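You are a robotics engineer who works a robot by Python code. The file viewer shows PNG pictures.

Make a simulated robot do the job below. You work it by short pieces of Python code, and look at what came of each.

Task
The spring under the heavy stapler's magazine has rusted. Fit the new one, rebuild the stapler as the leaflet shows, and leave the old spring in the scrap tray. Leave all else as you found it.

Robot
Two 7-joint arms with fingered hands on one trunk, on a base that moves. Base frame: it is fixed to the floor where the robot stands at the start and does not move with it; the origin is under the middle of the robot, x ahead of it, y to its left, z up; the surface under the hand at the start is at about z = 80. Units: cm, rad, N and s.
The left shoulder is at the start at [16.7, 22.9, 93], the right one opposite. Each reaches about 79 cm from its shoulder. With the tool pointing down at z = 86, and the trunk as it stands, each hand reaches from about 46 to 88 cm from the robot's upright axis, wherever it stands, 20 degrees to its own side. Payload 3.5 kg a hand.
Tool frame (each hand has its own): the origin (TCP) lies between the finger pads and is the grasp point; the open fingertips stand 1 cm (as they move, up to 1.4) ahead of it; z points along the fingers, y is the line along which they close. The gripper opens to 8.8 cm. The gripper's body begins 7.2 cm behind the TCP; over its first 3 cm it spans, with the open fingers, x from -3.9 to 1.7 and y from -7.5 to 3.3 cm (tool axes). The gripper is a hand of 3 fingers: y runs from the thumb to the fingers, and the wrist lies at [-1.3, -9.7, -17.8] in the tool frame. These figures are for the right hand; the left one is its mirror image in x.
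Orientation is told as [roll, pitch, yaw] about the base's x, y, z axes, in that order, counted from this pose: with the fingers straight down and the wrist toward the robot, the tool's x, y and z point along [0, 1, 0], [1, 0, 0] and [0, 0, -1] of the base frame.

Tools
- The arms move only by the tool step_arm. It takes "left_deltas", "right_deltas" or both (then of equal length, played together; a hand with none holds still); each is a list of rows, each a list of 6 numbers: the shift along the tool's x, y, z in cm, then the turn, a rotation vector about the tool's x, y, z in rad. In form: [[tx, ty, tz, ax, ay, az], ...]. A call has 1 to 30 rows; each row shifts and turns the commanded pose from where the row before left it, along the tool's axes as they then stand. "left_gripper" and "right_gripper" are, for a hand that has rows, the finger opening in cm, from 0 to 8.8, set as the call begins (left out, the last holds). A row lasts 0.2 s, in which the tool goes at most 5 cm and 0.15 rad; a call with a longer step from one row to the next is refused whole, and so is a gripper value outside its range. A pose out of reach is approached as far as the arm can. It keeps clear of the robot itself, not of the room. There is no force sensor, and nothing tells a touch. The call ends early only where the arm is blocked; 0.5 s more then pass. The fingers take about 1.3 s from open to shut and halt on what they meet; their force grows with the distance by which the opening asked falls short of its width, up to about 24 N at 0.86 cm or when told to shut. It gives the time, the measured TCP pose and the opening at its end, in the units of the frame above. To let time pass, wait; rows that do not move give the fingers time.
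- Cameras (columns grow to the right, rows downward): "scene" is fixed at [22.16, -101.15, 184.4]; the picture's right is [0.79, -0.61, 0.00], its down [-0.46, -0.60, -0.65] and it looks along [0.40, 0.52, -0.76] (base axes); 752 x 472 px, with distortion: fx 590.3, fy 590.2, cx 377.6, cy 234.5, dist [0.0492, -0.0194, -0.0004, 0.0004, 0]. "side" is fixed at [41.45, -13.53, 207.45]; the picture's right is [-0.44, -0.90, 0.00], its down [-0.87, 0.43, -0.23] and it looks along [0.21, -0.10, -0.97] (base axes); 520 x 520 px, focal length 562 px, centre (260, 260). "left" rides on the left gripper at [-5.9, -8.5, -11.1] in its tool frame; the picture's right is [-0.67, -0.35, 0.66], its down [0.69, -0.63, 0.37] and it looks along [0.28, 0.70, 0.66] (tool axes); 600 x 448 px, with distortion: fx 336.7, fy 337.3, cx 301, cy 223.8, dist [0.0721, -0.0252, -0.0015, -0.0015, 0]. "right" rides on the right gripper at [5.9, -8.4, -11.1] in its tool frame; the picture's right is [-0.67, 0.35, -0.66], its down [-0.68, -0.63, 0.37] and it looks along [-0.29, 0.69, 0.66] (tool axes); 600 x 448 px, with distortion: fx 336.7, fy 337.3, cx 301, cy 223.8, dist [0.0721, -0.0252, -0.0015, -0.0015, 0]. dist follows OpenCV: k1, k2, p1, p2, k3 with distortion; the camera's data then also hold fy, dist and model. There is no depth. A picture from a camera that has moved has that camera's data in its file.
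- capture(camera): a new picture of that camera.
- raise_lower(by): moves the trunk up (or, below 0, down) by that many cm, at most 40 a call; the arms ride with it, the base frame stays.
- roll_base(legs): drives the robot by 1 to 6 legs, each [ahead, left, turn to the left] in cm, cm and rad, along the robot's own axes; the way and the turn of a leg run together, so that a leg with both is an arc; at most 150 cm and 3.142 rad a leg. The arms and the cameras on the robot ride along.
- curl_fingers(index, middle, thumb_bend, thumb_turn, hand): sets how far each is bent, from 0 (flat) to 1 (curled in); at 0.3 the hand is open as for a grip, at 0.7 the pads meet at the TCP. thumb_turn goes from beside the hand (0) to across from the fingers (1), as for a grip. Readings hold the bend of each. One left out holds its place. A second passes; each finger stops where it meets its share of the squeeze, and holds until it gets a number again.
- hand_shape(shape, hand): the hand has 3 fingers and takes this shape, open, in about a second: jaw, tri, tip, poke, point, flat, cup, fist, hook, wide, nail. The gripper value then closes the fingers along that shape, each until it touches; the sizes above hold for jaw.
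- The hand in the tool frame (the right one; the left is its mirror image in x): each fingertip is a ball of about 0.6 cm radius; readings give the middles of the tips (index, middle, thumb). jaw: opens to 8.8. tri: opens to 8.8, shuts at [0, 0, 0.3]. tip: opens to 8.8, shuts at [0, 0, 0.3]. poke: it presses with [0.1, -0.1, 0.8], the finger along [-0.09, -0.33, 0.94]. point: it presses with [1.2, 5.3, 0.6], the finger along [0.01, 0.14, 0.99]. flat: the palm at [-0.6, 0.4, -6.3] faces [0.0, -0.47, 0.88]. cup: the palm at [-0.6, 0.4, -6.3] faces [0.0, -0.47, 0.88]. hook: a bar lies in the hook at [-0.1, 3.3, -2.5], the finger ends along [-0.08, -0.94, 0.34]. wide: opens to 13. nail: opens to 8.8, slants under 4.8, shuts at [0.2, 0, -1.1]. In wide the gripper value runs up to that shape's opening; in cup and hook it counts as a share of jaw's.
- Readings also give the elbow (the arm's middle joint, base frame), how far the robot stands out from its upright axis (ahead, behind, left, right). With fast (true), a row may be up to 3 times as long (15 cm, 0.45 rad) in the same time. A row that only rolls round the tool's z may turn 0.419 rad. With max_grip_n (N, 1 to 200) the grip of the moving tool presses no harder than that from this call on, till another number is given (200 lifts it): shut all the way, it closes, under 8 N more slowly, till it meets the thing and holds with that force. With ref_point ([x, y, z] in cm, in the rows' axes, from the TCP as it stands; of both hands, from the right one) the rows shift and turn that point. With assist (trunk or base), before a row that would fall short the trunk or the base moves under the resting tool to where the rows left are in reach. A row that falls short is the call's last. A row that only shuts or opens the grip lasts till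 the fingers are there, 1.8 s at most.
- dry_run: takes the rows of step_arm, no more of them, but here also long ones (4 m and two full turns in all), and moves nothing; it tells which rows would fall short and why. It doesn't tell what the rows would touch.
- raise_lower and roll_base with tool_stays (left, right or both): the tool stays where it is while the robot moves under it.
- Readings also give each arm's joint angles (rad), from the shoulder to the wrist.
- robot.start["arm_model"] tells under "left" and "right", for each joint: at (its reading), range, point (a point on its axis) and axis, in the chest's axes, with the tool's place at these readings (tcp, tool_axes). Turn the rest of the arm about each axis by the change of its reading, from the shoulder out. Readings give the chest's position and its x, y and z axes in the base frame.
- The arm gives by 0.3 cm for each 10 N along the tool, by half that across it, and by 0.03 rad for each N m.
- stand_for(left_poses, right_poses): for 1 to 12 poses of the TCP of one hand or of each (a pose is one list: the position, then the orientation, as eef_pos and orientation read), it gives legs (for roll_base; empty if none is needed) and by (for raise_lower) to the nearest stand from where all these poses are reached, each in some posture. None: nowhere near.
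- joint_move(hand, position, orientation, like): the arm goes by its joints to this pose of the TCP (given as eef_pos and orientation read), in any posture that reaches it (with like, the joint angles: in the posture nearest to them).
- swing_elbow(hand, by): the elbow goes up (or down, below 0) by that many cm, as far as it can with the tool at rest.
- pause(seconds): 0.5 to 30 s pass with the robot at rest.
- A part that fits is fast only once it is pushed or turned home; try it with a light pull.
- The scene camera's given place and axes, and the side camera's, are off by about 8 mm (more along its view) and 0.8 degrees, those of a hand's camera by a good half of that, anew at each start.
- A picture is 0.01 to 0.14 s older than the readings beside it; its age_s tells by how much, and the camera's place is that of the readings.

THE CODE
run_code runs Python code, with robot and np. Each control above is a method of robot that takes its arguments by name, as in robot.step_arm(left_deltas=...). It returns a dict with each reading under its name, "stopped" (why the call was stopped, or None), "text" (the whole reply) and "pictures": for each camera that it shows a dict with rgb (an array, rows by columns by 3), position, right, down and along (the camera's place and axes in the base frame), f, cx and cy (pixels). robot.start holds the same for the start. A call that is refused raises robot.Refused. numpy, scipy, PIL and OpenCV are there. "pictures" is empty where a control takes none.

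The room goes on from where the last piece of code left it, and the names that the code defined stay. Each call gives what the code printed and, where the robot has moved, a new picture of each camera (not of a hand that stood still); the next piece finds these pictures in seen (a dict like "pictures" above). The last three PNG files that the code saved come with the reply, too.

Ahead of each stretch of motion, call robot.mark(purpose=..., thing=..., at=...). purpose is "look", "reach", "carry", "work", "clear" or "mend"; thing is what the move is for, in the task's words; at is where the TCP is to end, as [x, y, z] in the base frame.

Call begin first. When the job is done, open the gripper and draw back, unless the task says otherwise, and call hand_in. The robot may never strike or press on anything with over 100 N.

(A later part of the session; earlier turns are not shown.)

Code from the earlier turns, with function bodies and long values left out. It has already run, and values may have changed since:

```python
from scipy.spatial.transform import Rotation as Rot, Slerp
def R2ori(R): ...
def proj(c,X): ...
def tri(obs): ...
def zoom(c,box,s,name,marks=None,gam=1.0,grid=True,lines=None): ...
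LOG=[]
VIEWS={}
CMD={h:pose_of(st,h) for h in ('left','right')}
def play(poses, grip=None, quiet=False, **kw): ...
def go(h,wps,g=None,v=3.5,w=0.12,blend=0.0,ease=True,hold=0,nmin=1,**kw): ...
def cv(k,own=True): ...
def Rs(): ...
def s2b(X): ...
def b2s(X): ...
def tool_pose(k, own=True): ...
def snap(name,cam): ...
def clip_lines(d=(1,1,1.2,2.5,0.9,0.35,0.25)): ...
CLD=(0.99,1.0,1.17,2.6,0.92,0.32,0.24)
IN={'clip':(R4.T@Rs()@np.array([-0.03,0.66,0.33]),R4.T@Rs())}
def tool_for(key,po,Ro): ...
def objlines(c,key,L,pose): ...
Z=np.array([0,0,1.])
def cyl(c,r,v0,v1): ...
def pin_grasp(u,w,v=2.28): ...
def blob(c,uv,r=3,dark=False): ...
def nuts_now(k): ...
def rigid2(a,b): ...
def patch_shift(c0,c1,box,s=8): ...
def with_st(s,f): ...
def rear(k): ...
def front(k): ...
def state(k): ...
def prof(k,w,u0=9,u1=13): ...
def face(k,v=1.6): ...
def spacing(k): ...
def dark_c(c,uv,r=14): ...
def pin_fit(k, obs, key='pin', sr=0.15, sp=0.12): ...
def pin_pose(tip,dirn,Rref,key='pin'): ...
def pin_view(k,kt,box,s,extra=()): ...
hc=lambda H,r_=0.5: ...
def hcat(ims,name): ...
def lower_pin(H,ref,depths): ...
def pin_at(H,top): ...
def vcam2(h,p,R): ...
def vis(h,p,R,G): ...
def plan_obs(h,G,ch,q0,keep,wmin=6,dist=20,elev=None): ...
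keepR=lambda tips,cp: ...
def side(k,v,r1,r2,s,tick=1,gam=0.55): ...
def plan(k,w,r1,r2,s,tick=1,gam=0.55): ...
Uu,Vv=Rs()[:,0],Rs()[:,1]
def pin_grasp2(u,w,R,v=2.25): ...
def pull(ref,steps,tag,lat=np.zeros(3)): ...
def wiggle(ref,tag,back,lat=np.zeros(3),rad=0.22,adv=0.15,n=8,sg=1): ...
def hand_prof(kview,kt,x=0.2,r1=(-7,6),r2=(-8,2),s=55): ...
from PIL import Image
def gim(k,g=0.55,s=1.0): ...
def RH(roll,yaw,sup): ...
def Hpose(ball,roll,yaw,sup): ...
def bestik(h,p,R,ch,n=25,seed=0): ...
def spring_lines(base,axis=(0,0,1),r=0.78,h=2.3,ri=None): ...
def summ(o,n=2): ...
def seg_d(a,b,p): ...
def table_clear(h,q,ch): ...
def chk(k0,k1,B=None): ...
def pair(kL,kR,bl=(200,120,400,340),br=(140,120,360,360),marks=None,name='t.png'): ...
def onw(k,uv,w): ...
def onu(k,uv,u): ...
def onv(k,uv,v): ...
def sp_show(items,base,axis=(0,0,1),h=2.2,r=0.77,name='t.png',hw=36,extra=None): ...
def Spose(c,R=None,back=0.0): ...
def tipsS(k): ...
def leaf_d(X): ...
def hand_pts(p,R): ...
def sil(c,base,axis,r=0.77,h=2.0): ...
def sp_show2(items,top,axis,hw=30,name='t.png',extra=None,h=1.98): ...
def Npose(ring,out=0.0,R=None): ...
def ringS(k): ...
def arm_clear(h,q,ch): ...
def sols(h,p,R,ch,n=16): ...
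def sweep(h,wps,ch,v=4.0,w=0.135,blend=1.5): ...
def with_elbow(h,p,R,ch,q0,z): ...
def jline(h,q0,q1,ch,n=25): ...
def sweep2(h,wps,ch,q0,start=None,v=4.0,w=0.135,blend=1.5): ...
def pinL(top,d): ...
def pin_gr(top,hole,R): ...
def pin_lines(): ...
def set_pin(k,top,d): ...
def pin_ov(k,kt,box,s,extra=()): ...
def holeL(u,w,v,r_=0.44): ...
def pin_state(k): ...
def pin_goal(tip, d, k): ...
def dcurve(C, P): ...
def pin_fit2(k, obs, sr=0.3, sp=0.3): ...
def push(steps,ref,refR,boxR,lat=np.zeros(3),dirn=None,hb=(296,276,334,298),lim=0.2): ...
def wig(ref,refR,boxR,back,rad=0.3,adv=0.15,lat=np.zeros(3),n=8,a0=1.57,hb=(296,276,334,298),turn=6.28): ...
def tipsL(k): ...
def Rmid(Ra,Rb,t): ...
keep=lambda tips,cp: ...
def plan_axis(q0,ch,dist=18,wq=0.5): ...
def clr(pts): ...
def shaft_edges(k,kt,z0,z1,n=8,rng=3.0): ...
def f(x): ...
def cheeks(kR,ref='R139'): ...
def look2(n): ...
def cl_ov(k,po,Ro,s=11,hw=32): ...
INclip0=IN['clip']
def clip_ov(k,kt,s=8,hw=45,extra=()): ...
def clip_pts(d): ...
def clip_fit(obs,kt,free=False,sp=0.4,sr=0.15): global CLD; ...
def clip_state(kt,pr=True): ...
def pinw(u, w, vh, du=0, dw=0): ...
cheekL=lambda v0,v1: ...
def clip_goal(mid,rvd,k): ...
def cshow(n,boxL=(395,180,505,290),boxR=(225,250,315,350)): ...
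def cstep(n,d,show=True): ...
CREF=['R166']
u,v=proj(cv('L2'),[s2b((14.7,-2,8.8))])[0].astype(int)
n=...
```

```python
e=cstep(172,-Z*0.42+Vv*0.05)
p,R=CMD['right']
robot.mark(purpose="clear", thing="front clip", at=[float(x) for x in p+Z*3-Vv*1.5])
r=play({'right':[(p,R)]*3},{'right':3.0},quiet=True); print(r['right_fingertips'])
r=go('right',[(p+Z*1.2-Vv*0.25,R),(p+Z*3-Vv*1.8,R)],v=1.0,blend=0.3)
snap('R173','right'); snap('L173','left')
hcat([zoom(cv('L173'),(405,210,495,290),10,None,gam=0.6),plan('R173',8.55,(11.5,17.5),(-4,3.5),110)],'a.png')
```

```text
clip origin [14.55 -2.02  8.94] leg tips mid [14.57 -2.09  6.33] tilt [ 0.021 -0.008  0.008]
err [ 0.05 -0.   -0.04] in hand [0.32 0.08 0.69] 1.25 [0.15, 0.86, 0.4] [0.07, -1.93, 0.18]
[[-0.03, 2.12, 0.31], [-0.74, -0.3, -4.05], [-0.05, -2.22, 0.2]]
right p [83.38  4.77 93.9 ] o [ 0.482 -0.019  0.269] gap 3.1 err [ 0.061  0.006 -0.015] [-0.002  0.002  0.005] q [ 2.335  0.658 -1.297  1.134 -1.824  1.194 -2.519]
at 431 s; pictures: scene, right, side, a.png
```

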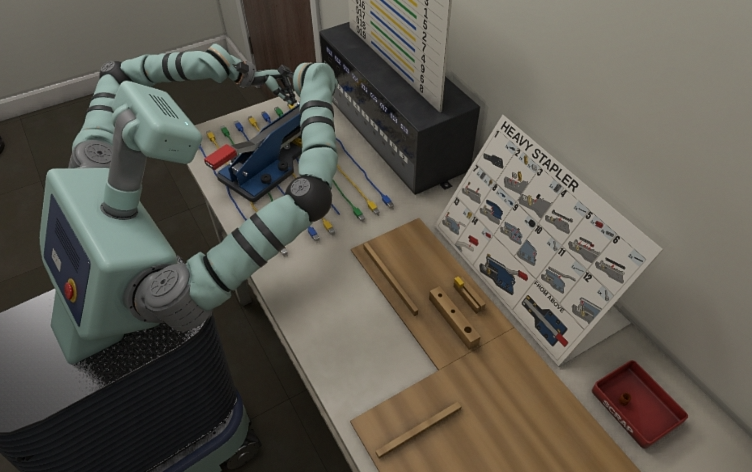

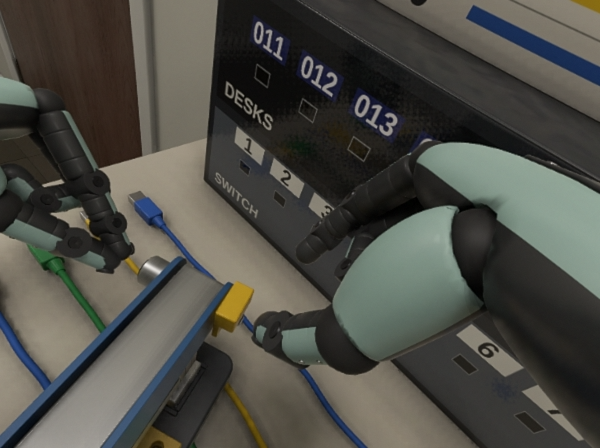

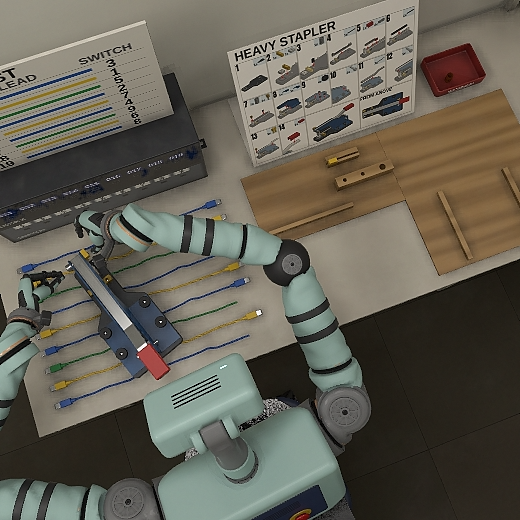

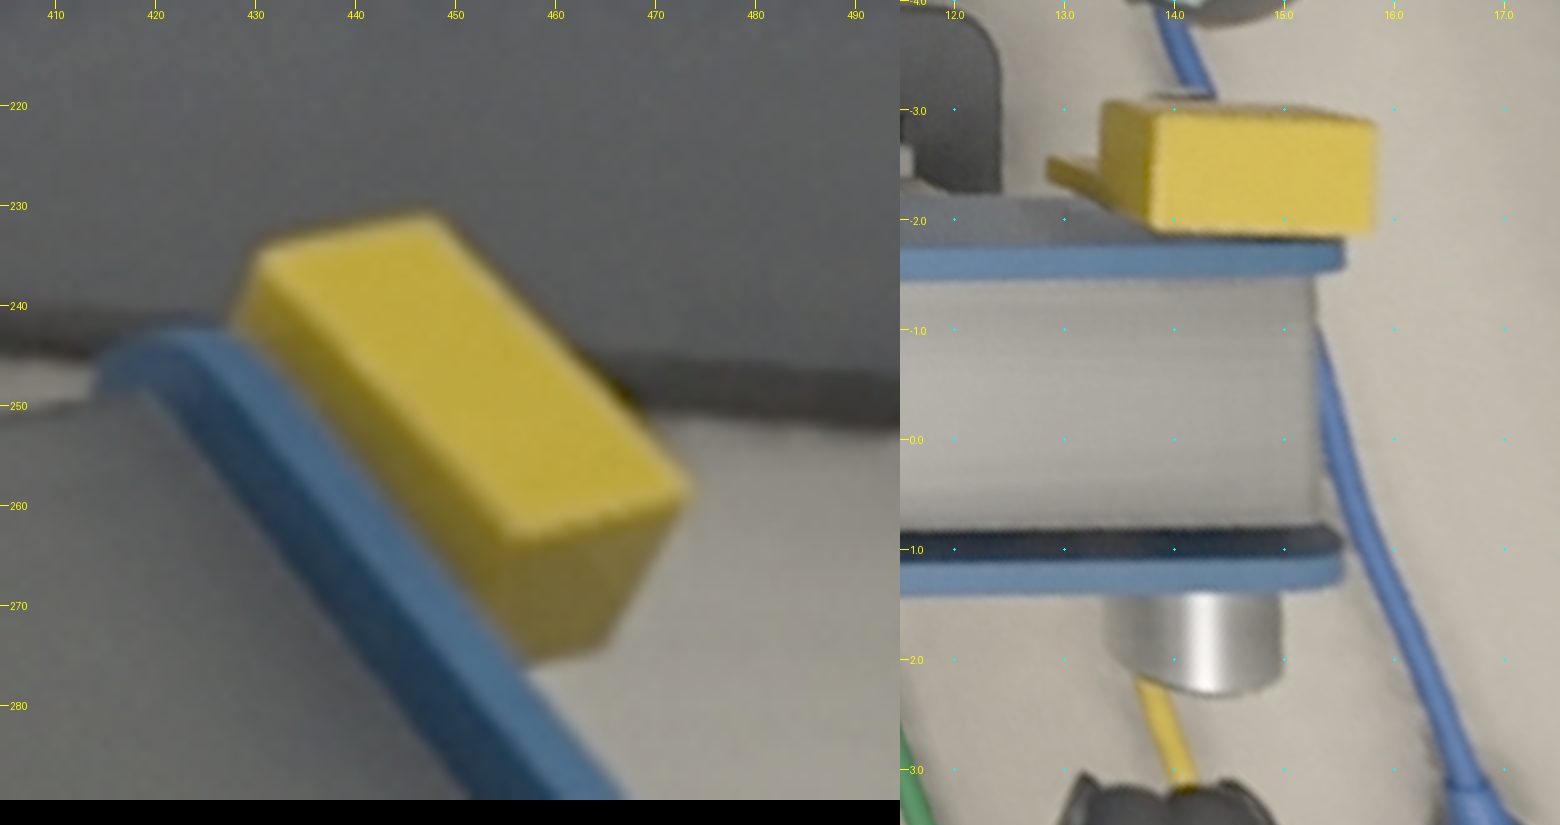

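```python
u,v=proj(cv('R2'),[s2b((14.7,-2,8.8))])[0].astype(int)
hcat([zoom(cv('R2'),(u-70,v-60,u+40,v+50),8.5,None,gam=0.6),zoom(cv('R173'),(160,245,270,355),8.5,None,gam=0.6)],'a.png')
hcat([zoom(cv('L2'),(405,185,535,265),7.2,None,gam=0.6),zoom(cv('L173'),(345,215,485,305),6.7,None,gam=0.6)],'b.png')
```

```text
at 431 s; pictures: a.png, b.png
```

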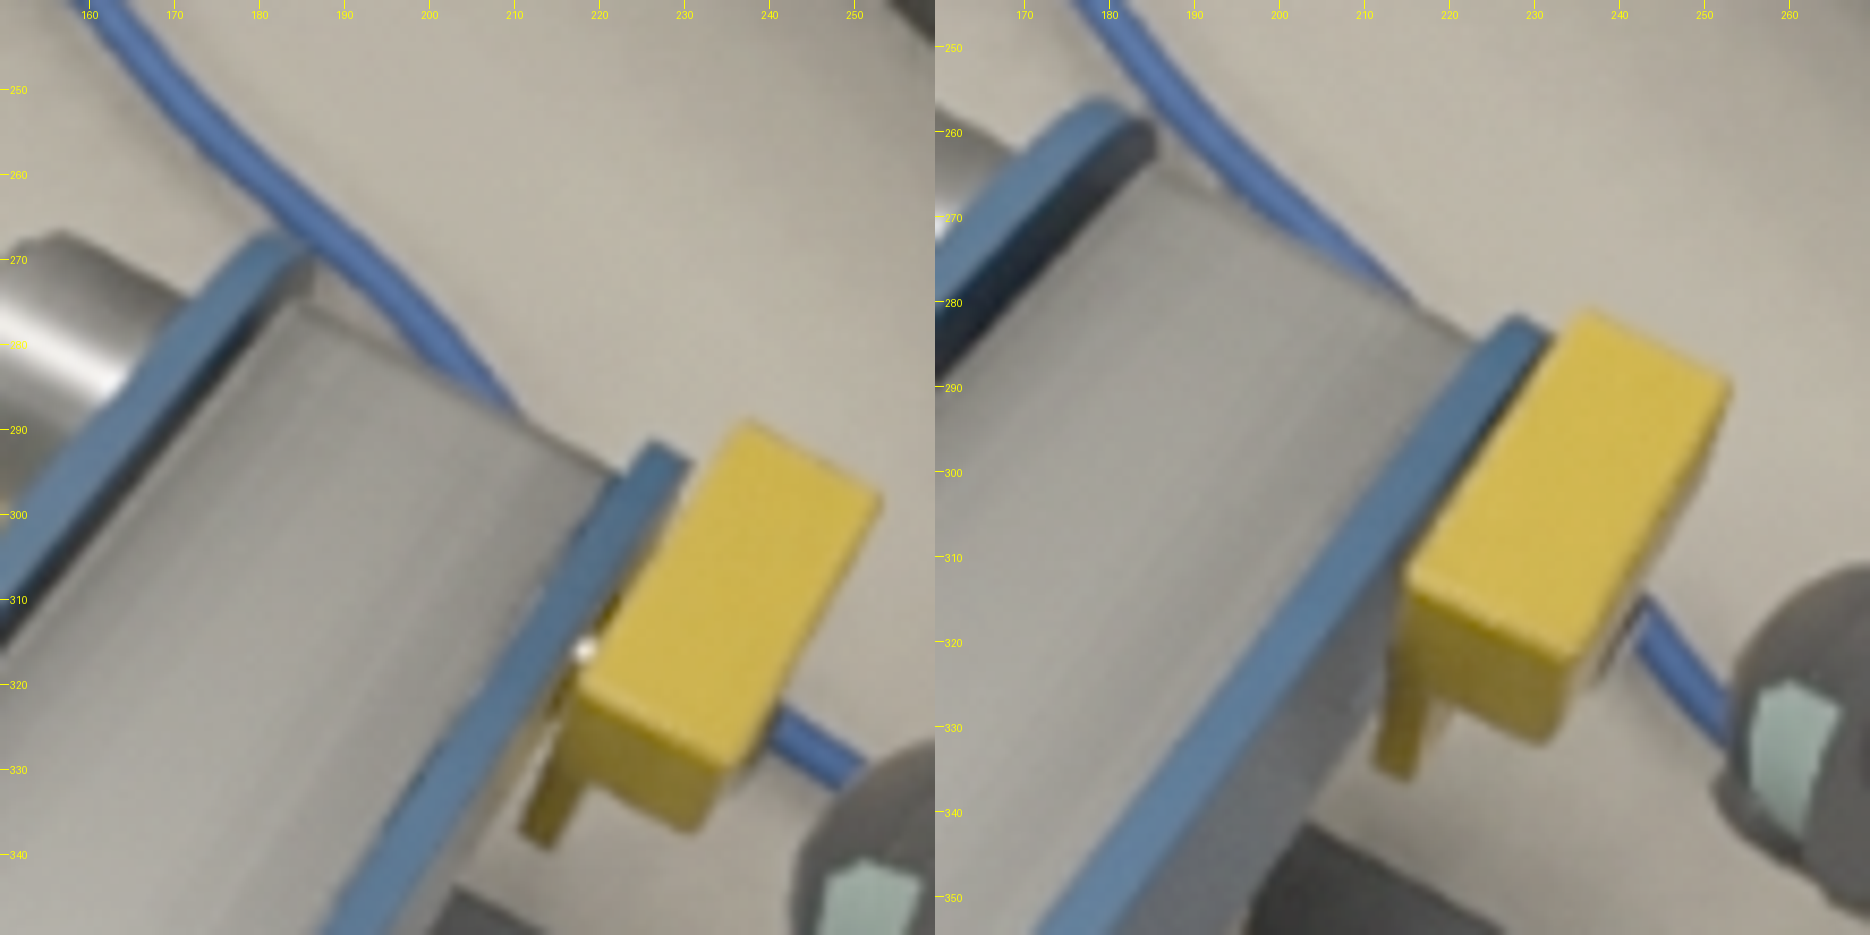

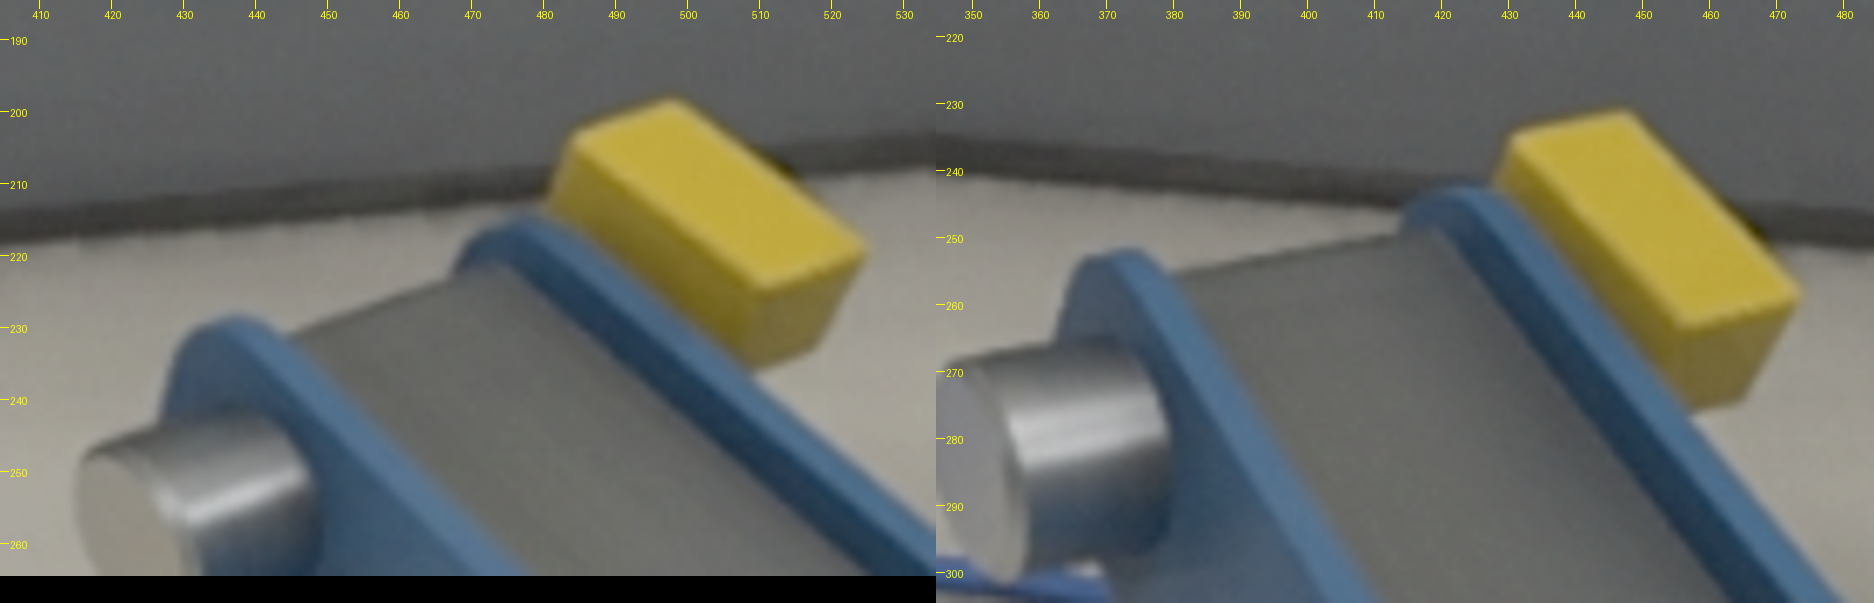

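```python
def T3(a,ua,b,ub):
    X,res=tri([(cv(a),np.array(ua)),(cv(b),np.array(ub))]); return b2s(X).round(2),res
print('orig')
for n,ul,ur in (('fi',(483.8,202.8),(236.8,288.5)),('fo',(498.3,197.8),(253.5,297.8)),('ni',(510,225),(217.3,320.5)),('no',(525.3,218.8),(235,330)),('nob',(518,233),(231,337.5)),('cheek nose',(476.5,214.3),(229.5,293.5))):
    print(n,T3('L2',ul,'R2',ur))
print('now')
for n,ul,ur in (('fi',(430.2,234.2),(236,280.6)),('fo',(448.3,230.7),(253.3,289.3)),('ni',(455.7,263.7),(214.5,312.3)),('no',(473.7,258.3),(234.3,321.8)),('nob',(465,274.3),(231.5,332.5)),('cheek nose',(423,242),(231.3,284.3))):
    print(n,T3('L173',ul,'R173',ur))
```

```text
orig
fi (array([15.48, -2.45,  9.28]), [[-0.1, -0.1], [-0.0, 0.1]])
fo (array([15.43, -3.45,  9.3 ]), [[-0.0, -0.1], [-0.0, 0.1]])
ni (array([13.54, -2.41,  9.18]), [[-0.2, -0.3], [-0.1, 0.3]])
no (array([13.5 , -3.37,  9.25]), [[-0.1, -0.1], [-0.0, 0.1]])
nob (array([13.51, -3.38,  8.17]), [[-0.4, -0.6], [-0.2, 0.6]])
cheek nose (array([15.46, -2.2 ,  8.49]), [[-0.1, -0.1], [-0.0, 0.1]])
now
fi (array([15.58, -1.96,  8.93]), [[-0.0, -0.0], [-0.0, 0.0]])
fo (array([15.54, -2.94,  9.01]), [[-0.1, -0.3], [-0.1, 0.3]])
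ni (array([13.61, -1.99,  8.89]), [[-0.3, -0.6], [-0.2, 0.6]])
no (array([13.65, -2.99,  8.93]), [[-0.1, -0.3], [-0.1, 0.3]])
nob (array([13.66, -3.02,  7.82]), [[-0.2, -0.4], [-0.1, 0.4]])
cheek nose (array([15.61, -1.76,  8.39]), [[0.1, 0.2], [0.1, -0.2]])
at 431 s; pictures: none, as the robot has not moved
```

```python
t,M=INclip0; IN['clip']=(t+M@np.array([0,0.1,-0.03]),M)
poC=s2b((14.6,-1.98,8.96))
pg,Rg=tool_for('clip',poC,Rs()@Rot.from_rotvec([-0.04,0,-0.01]).as_matrix()); print(b2s(pg),R2ori(Rs().T@Rg))
e=tool_pose('R173')[0]-CMD['right'][0]; print(e@Rs())
robot.mark(purpose="mend", thing="front clip", at=[float(x) for x in pg])
r=go('right',[(pg-0.5*e+Z*1.2-Vv*0.3,Rg),(pg-0.5*e,Rg)],v=0.9,w=0.04,blend=0.3,hold=1)
snap('R174','right'); snap('L174','left'); print(tipsS('R174')[[0,2]],(tool_pose('R174')[0]-pg)@Rs())
hcat([zoom(cv('L174'),(395,200,505,300),8,None,gam=0.6),zoom(cv('R174'),(235,235,325,345),8,None,gam=0.6,lines=objlines(cv('R174'),'clip',clip_lines(CLD),tool_pose('R174'))[:2])],'a.png')
```

```text
[14.637 -2.701  8.709] [ 0.361  0.001 -0.005]
[0.082 0.042 0.018]
right p [82.35  6.67 90.71] o [0.357 0.002 0.238] gap 3.1 err [-0.139  0.119 -0.064] [-0.004  0.     0.004] q [ 2.372  0.581 -1.391  1.14  -1.908  1.236 -2.442]
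[[16.759 -2.533  8.309]
 [12.419 -2.586  8.411]] [ 0.003  0.09  -0.096]
at 434 s; pictures: scene, right, side, a.png
```

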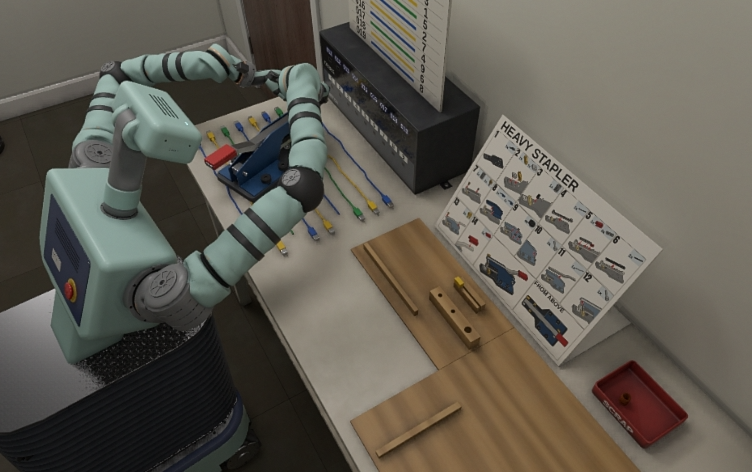

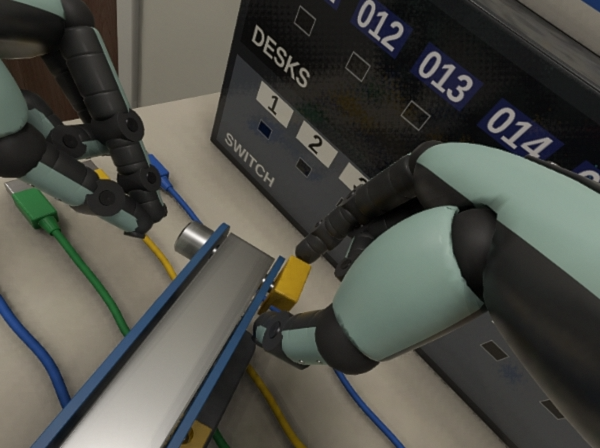

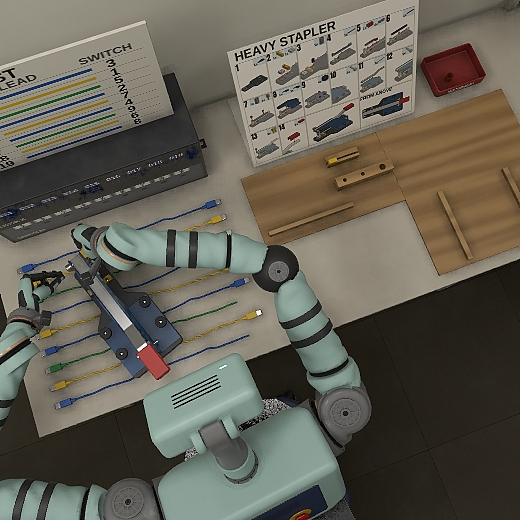

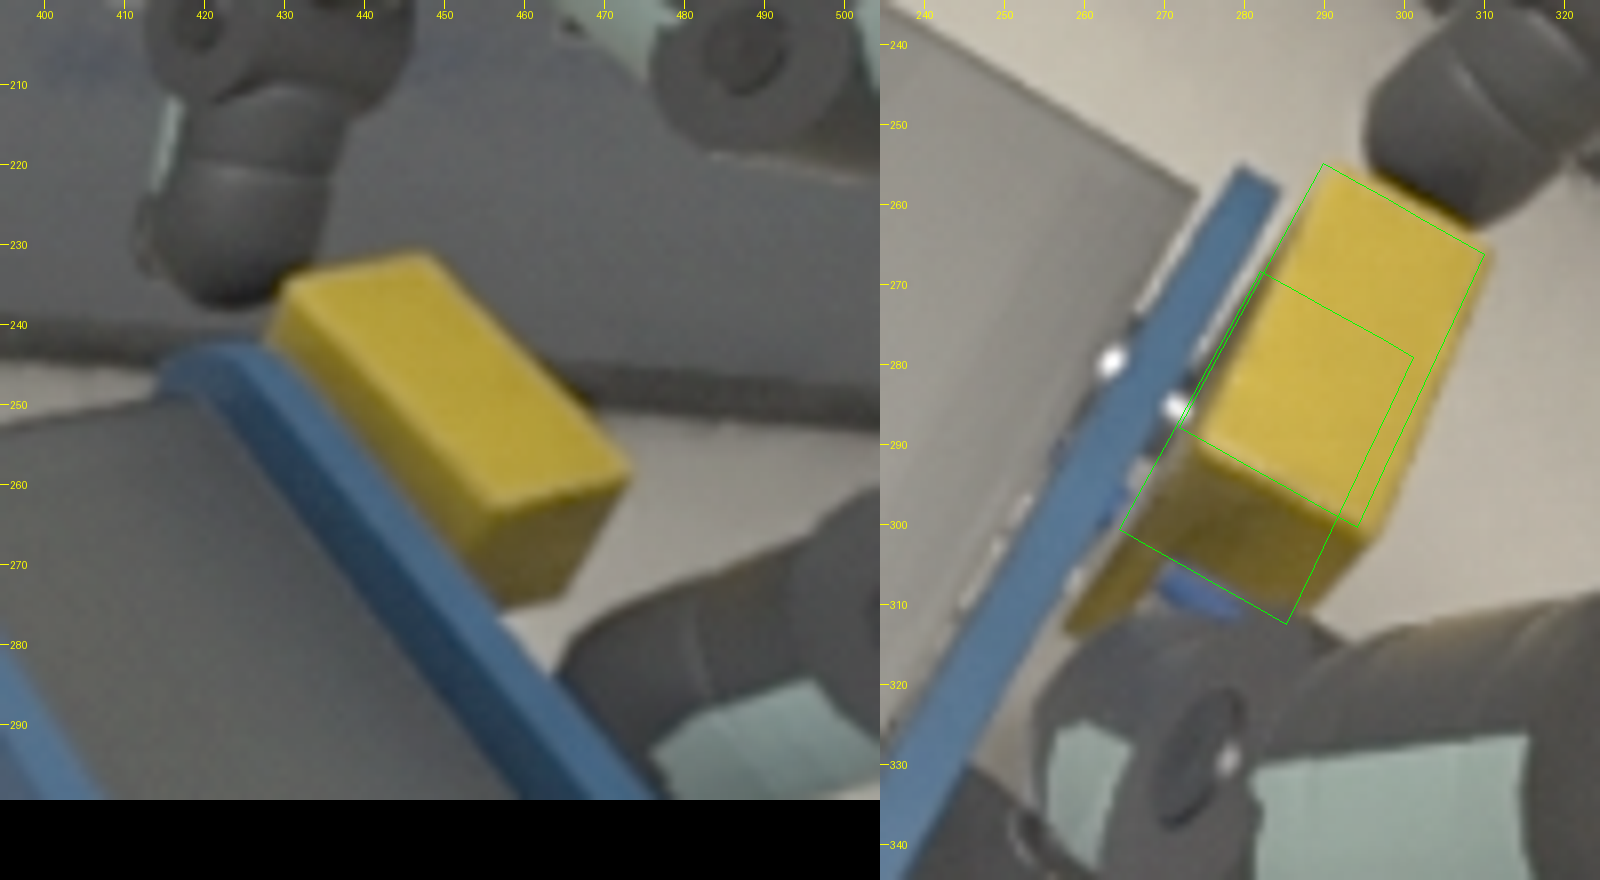

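```python
p,R=CMD['right']
r=play({'right':[(p-Vv*0.06+Z*0.05,R)]*4},{'right':0},max_grip_n=13); print(r['right_fingertips'])
snap('R175','right'); snap('L175','left'); CREF[0]='R175'; clip_state('R175')
def ltop(k,ref='L174',box=(432,231,462,256)):
    s=patch_shift(VIEWS[ref],VIEWS[k],box); s2=patch_shift(VIEWS[ref],VIEWS[k],(345,245,385,300)); print(k,'clip in left view',(s[:2]-s2[:2]).round(1),s[2])
ltop('L175')
e=cstep(176,Z*0.3); ltop('L176')
hcat([zoom(cv(k),(245,240,325,335),7.5,None,gam=0.6) for k in ('R3','R175','R176')],'a.png')
```

```text
right p [82.48  6.54 90.82] o [0.357 0.    0.238] gap 1.66 err [-0.023  0.047 -0.004] [-0.003 -0.002  0.004] q [ 2.374  0.583 -1.391  1.134 -1.906  1.237 -2.449]
[[0.11, 1.28, 0.31], [-0.81, -0.31, -4.57], [-0.07, -1.44, 0.2]]
clip origin [14.62 -1.98  8.94] leg tips mid [14.62 -2.22  6.35] tilt [-0.044 -0.001 -0.007]
L175 clip in left view [ 2.5 -4.4] 0.97
clip origin [14.73 -2.    9.08] leg tips mid [14.72 -2.25  6.49] tilt [-0.045  0.001 -0.007]
err [ 0.17  0.06 -0.21] in hand [0.04 1.27 0.97] 1.6 [0.0, 1.31, 0.25] [-0.07, -1.44, 0.2]
L176 clip in left view [ 1.9 -4.4] 0.98
at 441 s; pictures: scene, right, side, a.png
```

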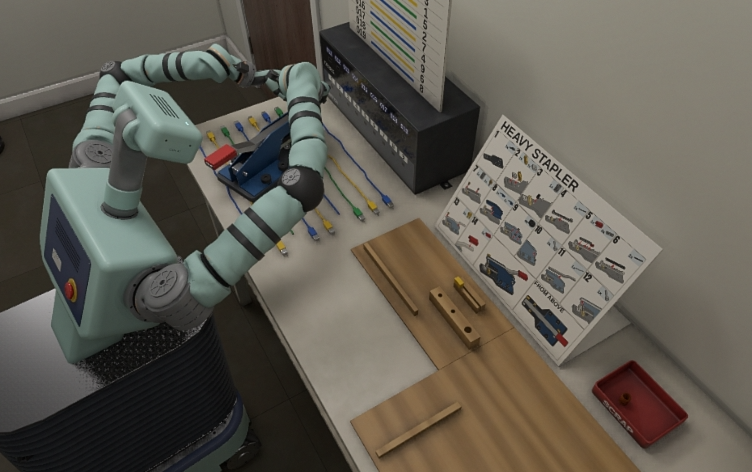

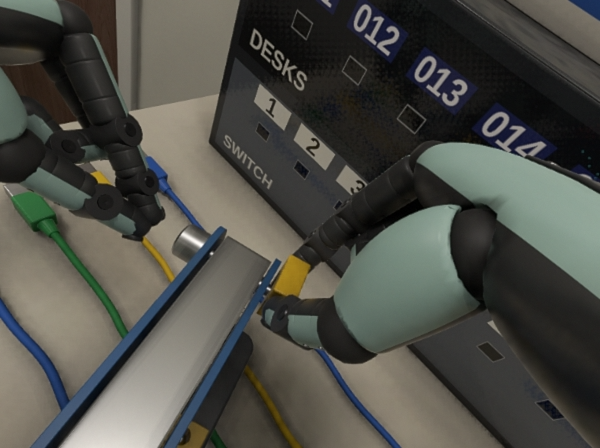

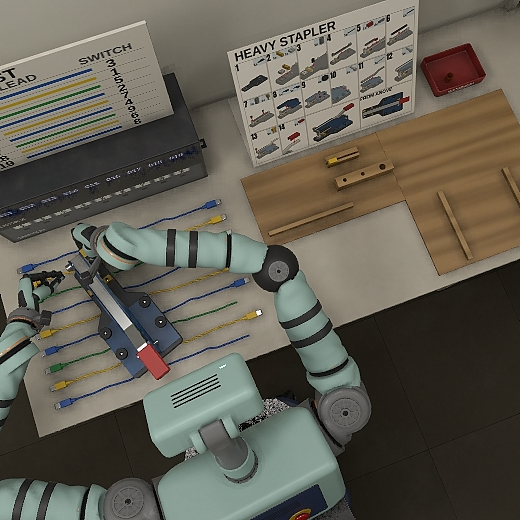

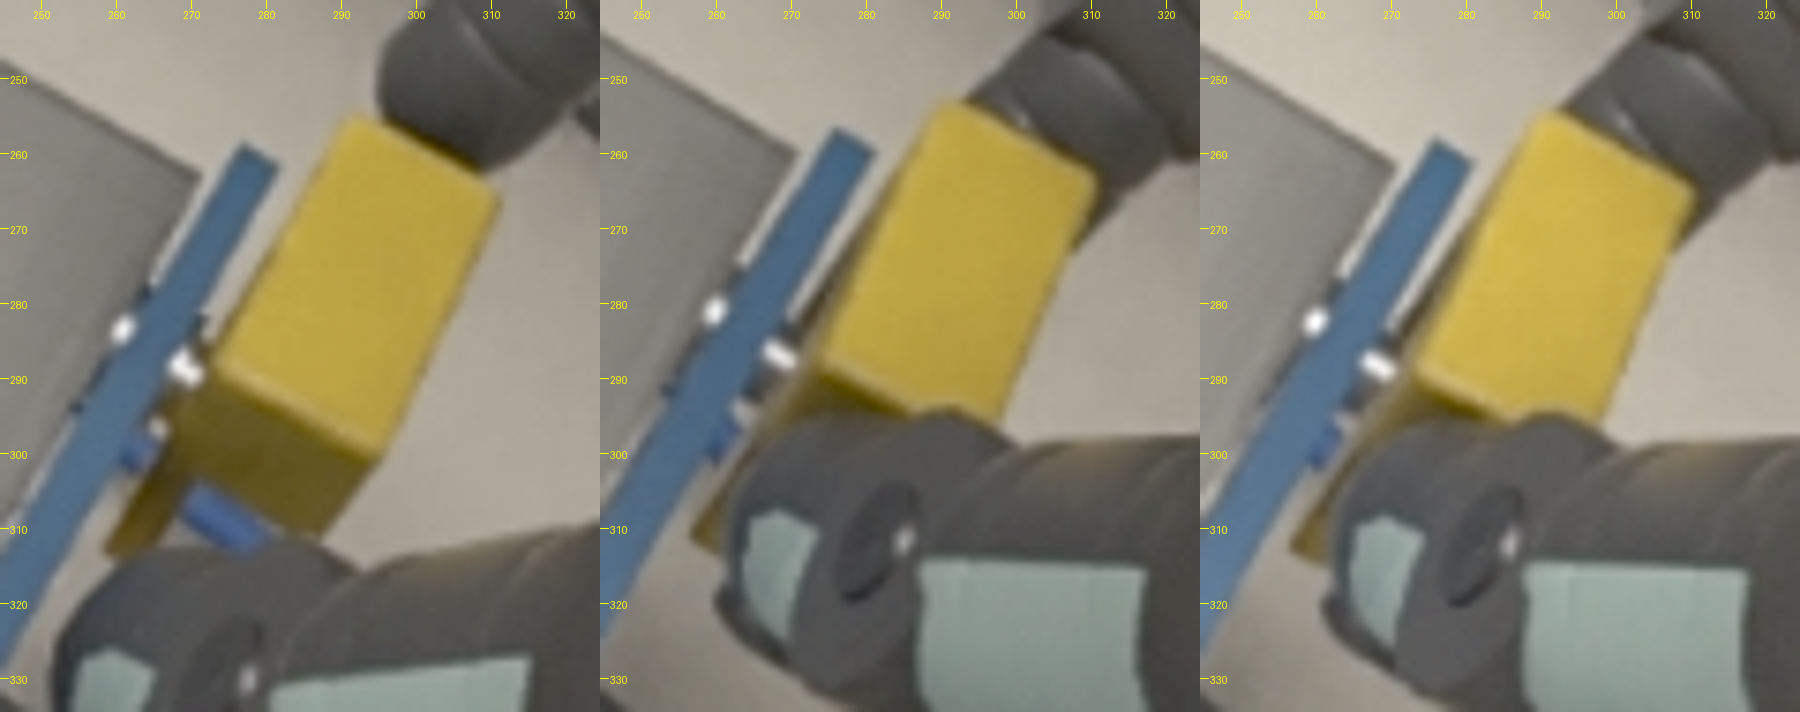

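```python
p,R=CMD['right']
robot.mark(purpose="clear", thing="front clip", at=[float(x) for x in p+Z*3-Vv*2.2])
r=play({'right':[(p-Z*0.18,R)]*3},{'right':3.0},quiet=True); print(r['right_fingertips'])
r=go('right',[(p+Z*1.0-Vv*0.35,R),(p+Z*3-Vv*2.2,R)],v=1.0,blend=0.3)
snap('R177','right'); snap('L177','left'); ltop('L177')
hcat([zoom(cv('L177'),(405,210,495,290),10,None,gam=0.6),zoom(cv('R177'),(160,245,270,355),8,None,gam=0.6)],'a.png')
```

```text
[[0.04, 1.99, 0.28], [-0.86, -0.19, -4.77], [-0.02, -1.94, 0.18]]
right p [83.04  4.46 94.1 ] o [0.357 0.    0.237] gap 3.02 err [ 0.015  0.105 -0.024] [-0.003 -0.002  0.003] q [ 2.416  0.621 -1.379  1.093 -1.857  1.295 -2.548]
L177 clip in left view [ 1.7 -5. ] 0.99
at 445 s; pictures: scene, right, side, a.png
```

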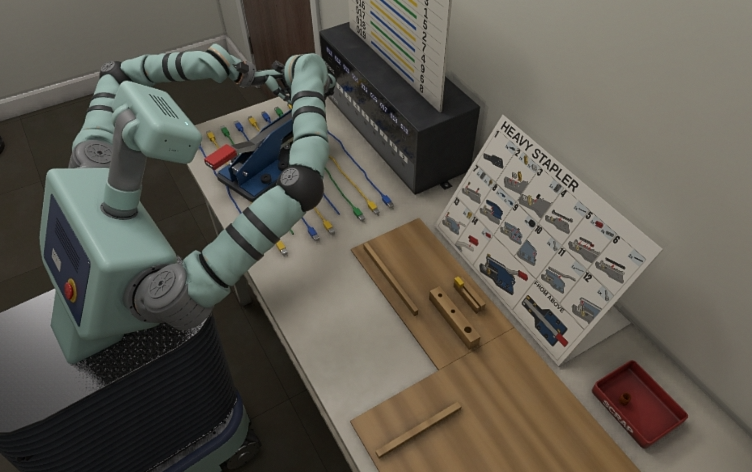

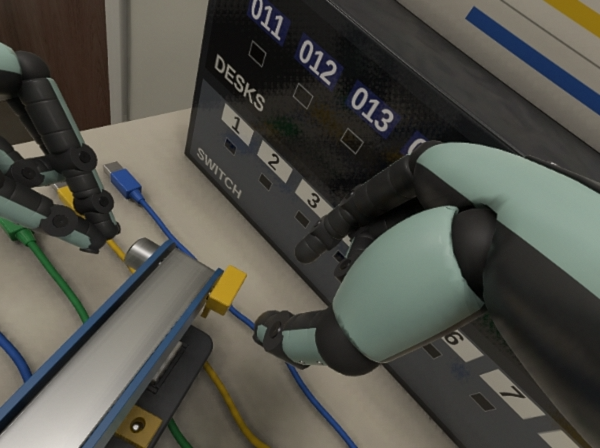

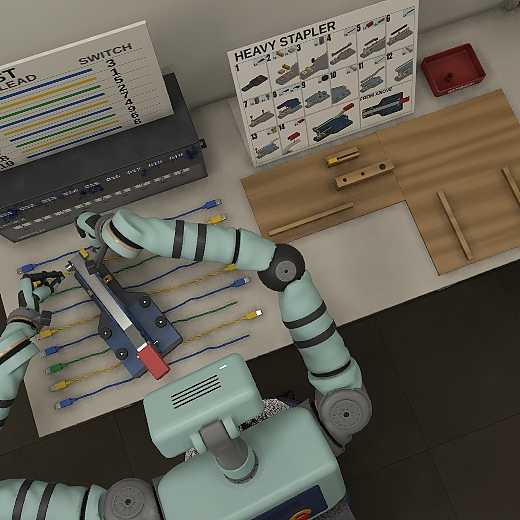

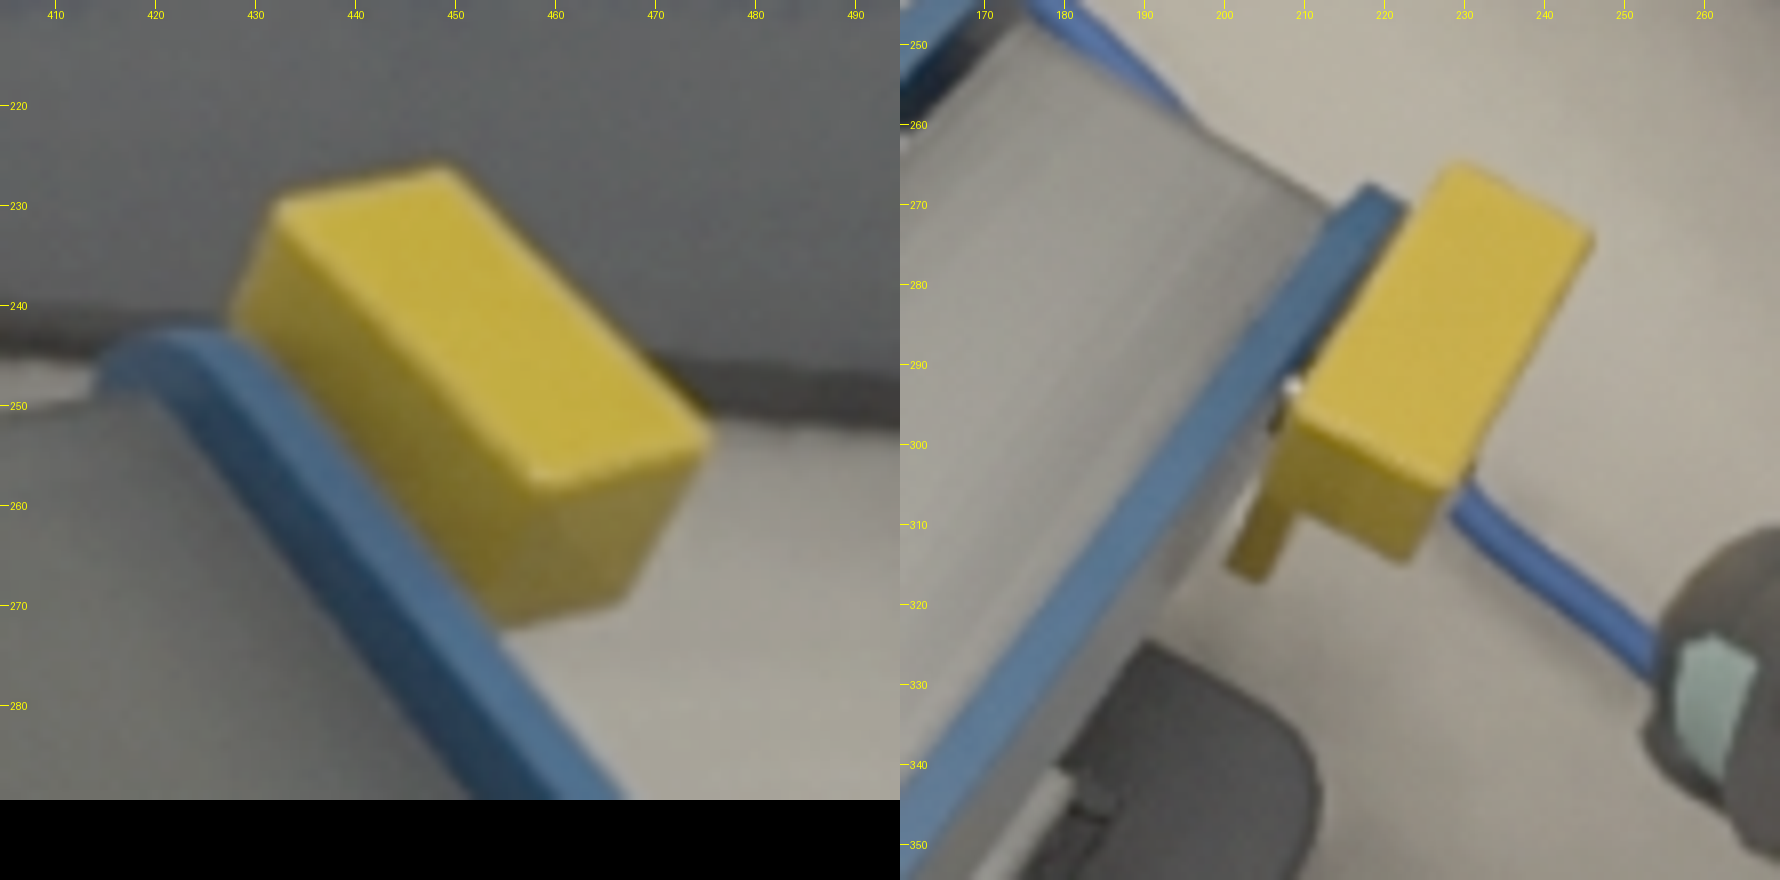

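```python
for cmd,rd,pc in LOG:
    if 'left' in cmd and 62<rd['clock']<135:
        p=cmd['left'][0]; m=np.array(rd['left_eef_pos']); print(rd['clock'],'cmd',b2s(p).round(2),'err',((m-p)@Rs()).round(2),'gap',rd['left_finger_gap'])
print([(k,VIEWS[k]['reading']['clock']) for k in VIEWS if k[0]=='L' and 62<VIEWS[k]['reading']['clock']<135])
hcat([zoom(cv(k),(285,225,425,335),4.6,None,gam=0.6) for k in ('L22','L23','L24')],'a.png')
```

```text
64.4 cmd [14.8   3.83  8.43] err [ 0.13 -0.02 -0.03] gap 2.68
65.8 cmd [14.73  1.8   7.63] err [-0.19  0.08 -0.04] gap 2.68
67.3 cmd [14.73  1.8   7.63] err [-0.13  0.12 -0.06] gap 0.87
68.5 cmd [14.75  2.4   7.63] err [-0.04  0.05  0.05] gap 0.88
70.3 cmd [14.89  6.7   7.63] err [-0.26 -0.43  0.05] gap 0.83
71.4 cmd [14.87  5.95  7.63] err [-0.02 -0.03 -0.01] gap 0.78
72.0 cmd [15.    5.95  7.66] err [ 0.01 -0.03  0.04] gap 0.77
72.8 cmd [15.    6.25  7.66] err [-0.06 -0.29  0.18] gap 0.78
73.6 cmd [15.    6.55  7.66] err [-0.1  -0.55  0.06] gap 0.78
74.3 cmd [15.    6.85  7.66] err [-0.1  -0.4   0.11] gap 0.77
75.6 cmd [14.9  5.9  7.8] err [ 0.07  0.09 -0.06] gap 0.77
76.5 cmd [14.9  6.4  7.8] err [-0.04 -0.3   0.05] gap 0.77
77.7 cmd [14.9   5.55  7.8 ] err [0.01 0.2  0.02] gap 0.77
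78.3 cmd [14.9   5.15  7.8 ] err [-0.    0.43  0.06] gap 0.76
79.7 cmd [15.45  5.4   7.7 ] err [-0.01 -0.04  0.13] gap 0.8
80.9 cmd [15.45  5.85  7.7 ] err [-0.1   0.13  0.01] gap 0.81
81.8 cmd [15.23  5.8   7.7 ] err [0.08 0.07 0.05] gap 0.8
82.6 cmd [15.03  5.8   7.7 ] err [0.01 0.08 0.02] gap 0.8
84.5 cmd [14.63  6.2   7.7 ] err [-0.06  0.08  0.14] gap 0.8
85.5 cmd [14.63  6.65  7.7 ] err [0.08 0.05 0.1 ] gap 0.81
86.8 cmd [14.63  7.85  7.7 ] err [-0.04  0.03  0.1 ] gap 0.77
91.6 cmd [  2.57 -14.14  20.93] err [0.03 0.08 0.26] gap 1.04
97.2 cmd [ -9.53 -62.96   7.71] err [ 0.17 -0.04 -0.05] gap 1.03
98.8 cmd [ -9.53 -62.96   6.11] err [0.06 0.07 0.11] gap 0.98
100.2 cmd [ -9.53 -62.96   4.71] err [-0.06  0.01  0.08] gap 0.98
100.9 cmd [ -9.53 -62.96   3.91] err [-0.04 -0.01  0.15] gap 0.98
102.4 cmd [ -9.53 -62.96   3.91] err [-0.1   0.07  0.1 ] gap 2.87
103.8 cmd [-11.61 -63.07   7.41] err [-0.09 -0.    0.14] gap 2.87
106.5 cmd [-16.99 -42.49  21.26] err [0.06 0.13 0.3 ] gap 4.12
112.5 cmd [-5.1  -0.1  11.76] err [ 0.06  0.25 -0.1 ] gap 4.18
114.0 cmd [-4.79 -0.    8.24] err [-0.01  0.14  0.05] gap 3.59
115.5 cmd [-4.79 -0.    8.24] err [-0.15  0.11  0.03] gap 1.7
116.7 cmd [-4.79 -0.    8.84] err [ 0.03  0.05 -0.2 ] gap 1.63
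118.0 cmd [-4.79 -0.    9.64] err [ 0.01 -0.06 -0.14] gap 1.55
119.2 cmd [-4.79 -0.    8.94] err [0.02 0.15 0.13] gap 1.55
120.3 cmd [-4.79 -0.    8.39] err [-0.11  0.11  0.17] gap 1.56
121.2 cmd [-4.79 -0.    8.14] err [ 0.04  0.   -0.01] gap 1.52
122.6 cmd [-4.79 -0.    8.14] err [0.07 0.11 0.  ] gap 3.82
124.1 cmd [-4.79 -0.   12.14] err [ 0.01  0.05 -0.04] gap 3.83
127.8 cmd [3.47 7.01 8.5 ] err [ 0.23  0.14 -0.06] gap 3.83
133.0 cmd [-8.84  4.44  4.21] err [ 0.04 -0.08  0.16] gap 2.85
134.5 cmd [-8.77  2.41  3.21] err [-0.1   0.03 -0.03] gap 2.98
[('L22', 64.4), ('L23', 67.3), ('L24', 68.5), ('L25', 70.3), ('L26', 71.4), ('L27', 72.0), ('L28_0', 72.8), ('L28_1', 73.6), ('L28_2', 74.3), ('L29', 75.6), ('L30', 76.5), ('L31', 77.7), ('L32', 78.3), ('L33', 79.7), ('L34', 80.9), ('L35', 81.8), ('L36', 82.6), ('L37', 84.5), ('L38', 85.5), ('L39', 86.8), ('L40', 94.6), ('L41', 97.2), ('L41_0', 98.8), ('L41_1', 100.2), ('L41_2', 100.9), ('L43', 103.8), ('L44', 112.5), ('L45', 115.5), ('L46', 116.7), ('L47', 118.0), ('L48', 119.2), ('L49', 120.3), ('L50', 121.2), ('L51', 122.6), ('L52', 124.1), ('L53', 130.6), ('L54', 133.0)]
at 445 s; pictures: a.png
```

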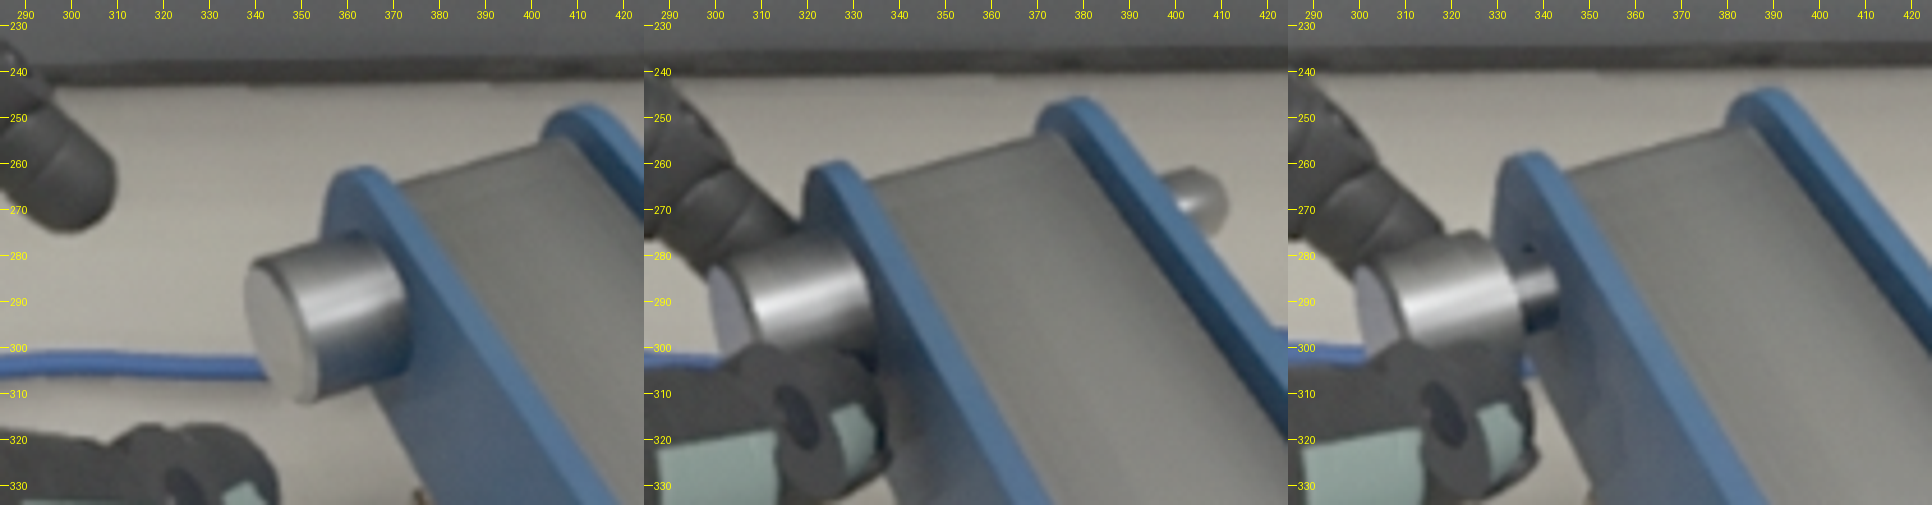

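```python
for k in ('R15','R16','R17','R132'): print(k,VIEWS[k]['reading']['right_eef_pos'],VIEWS[k]['reading']['right_orientation'],VIEWS[k]['reading']['robot x, y, heading'],VIEWS[k]['reading']['right_joint angles'])
hcat([zoom(cv(k),(215,225,330,365),5.6,None,gam=0.6) for k in ('R15','R16','R17')],'a.png')
hcat([plan('R132',3.1,(-12,-6),(-4.5,0.5),150),Image.fromarray(VIEWS['R16']['rgb']).resize((900,672))],'b.png')
```

```text
R15 [59.5, -0.3, 90.22] [0.401, 0.0, 0.203] [12.86, -4.07, -0.001] [2.313, 1.0, -1.127, 2.244, -2.218, 1.585, -1.799]
R16 [59.48, 1.53, 86.52] [0.402, 0.001, 0.211] [12.86, -4.07, -0.001] [2.269, 0.922, -1.192, 2.264, -2.335, 1.562, -1.712]
R17 [59.42, 1.51, 88.65] [0.402, 0.001, 0.211] [12.86, -4.07, -0.001] [2.307, 0.93, -1.164, 2.229, -2.276, 1.578, -1.752]
R132 [58.14, -4.48, 88.94] [0.732, -0.153, 0.582] [0.98, -5.08, 0.003] [2.054, 1.229, -1.246, 1.929, -1.412, 0.681, -2.571]
at 445 s; pictures: a.png, b.png
```

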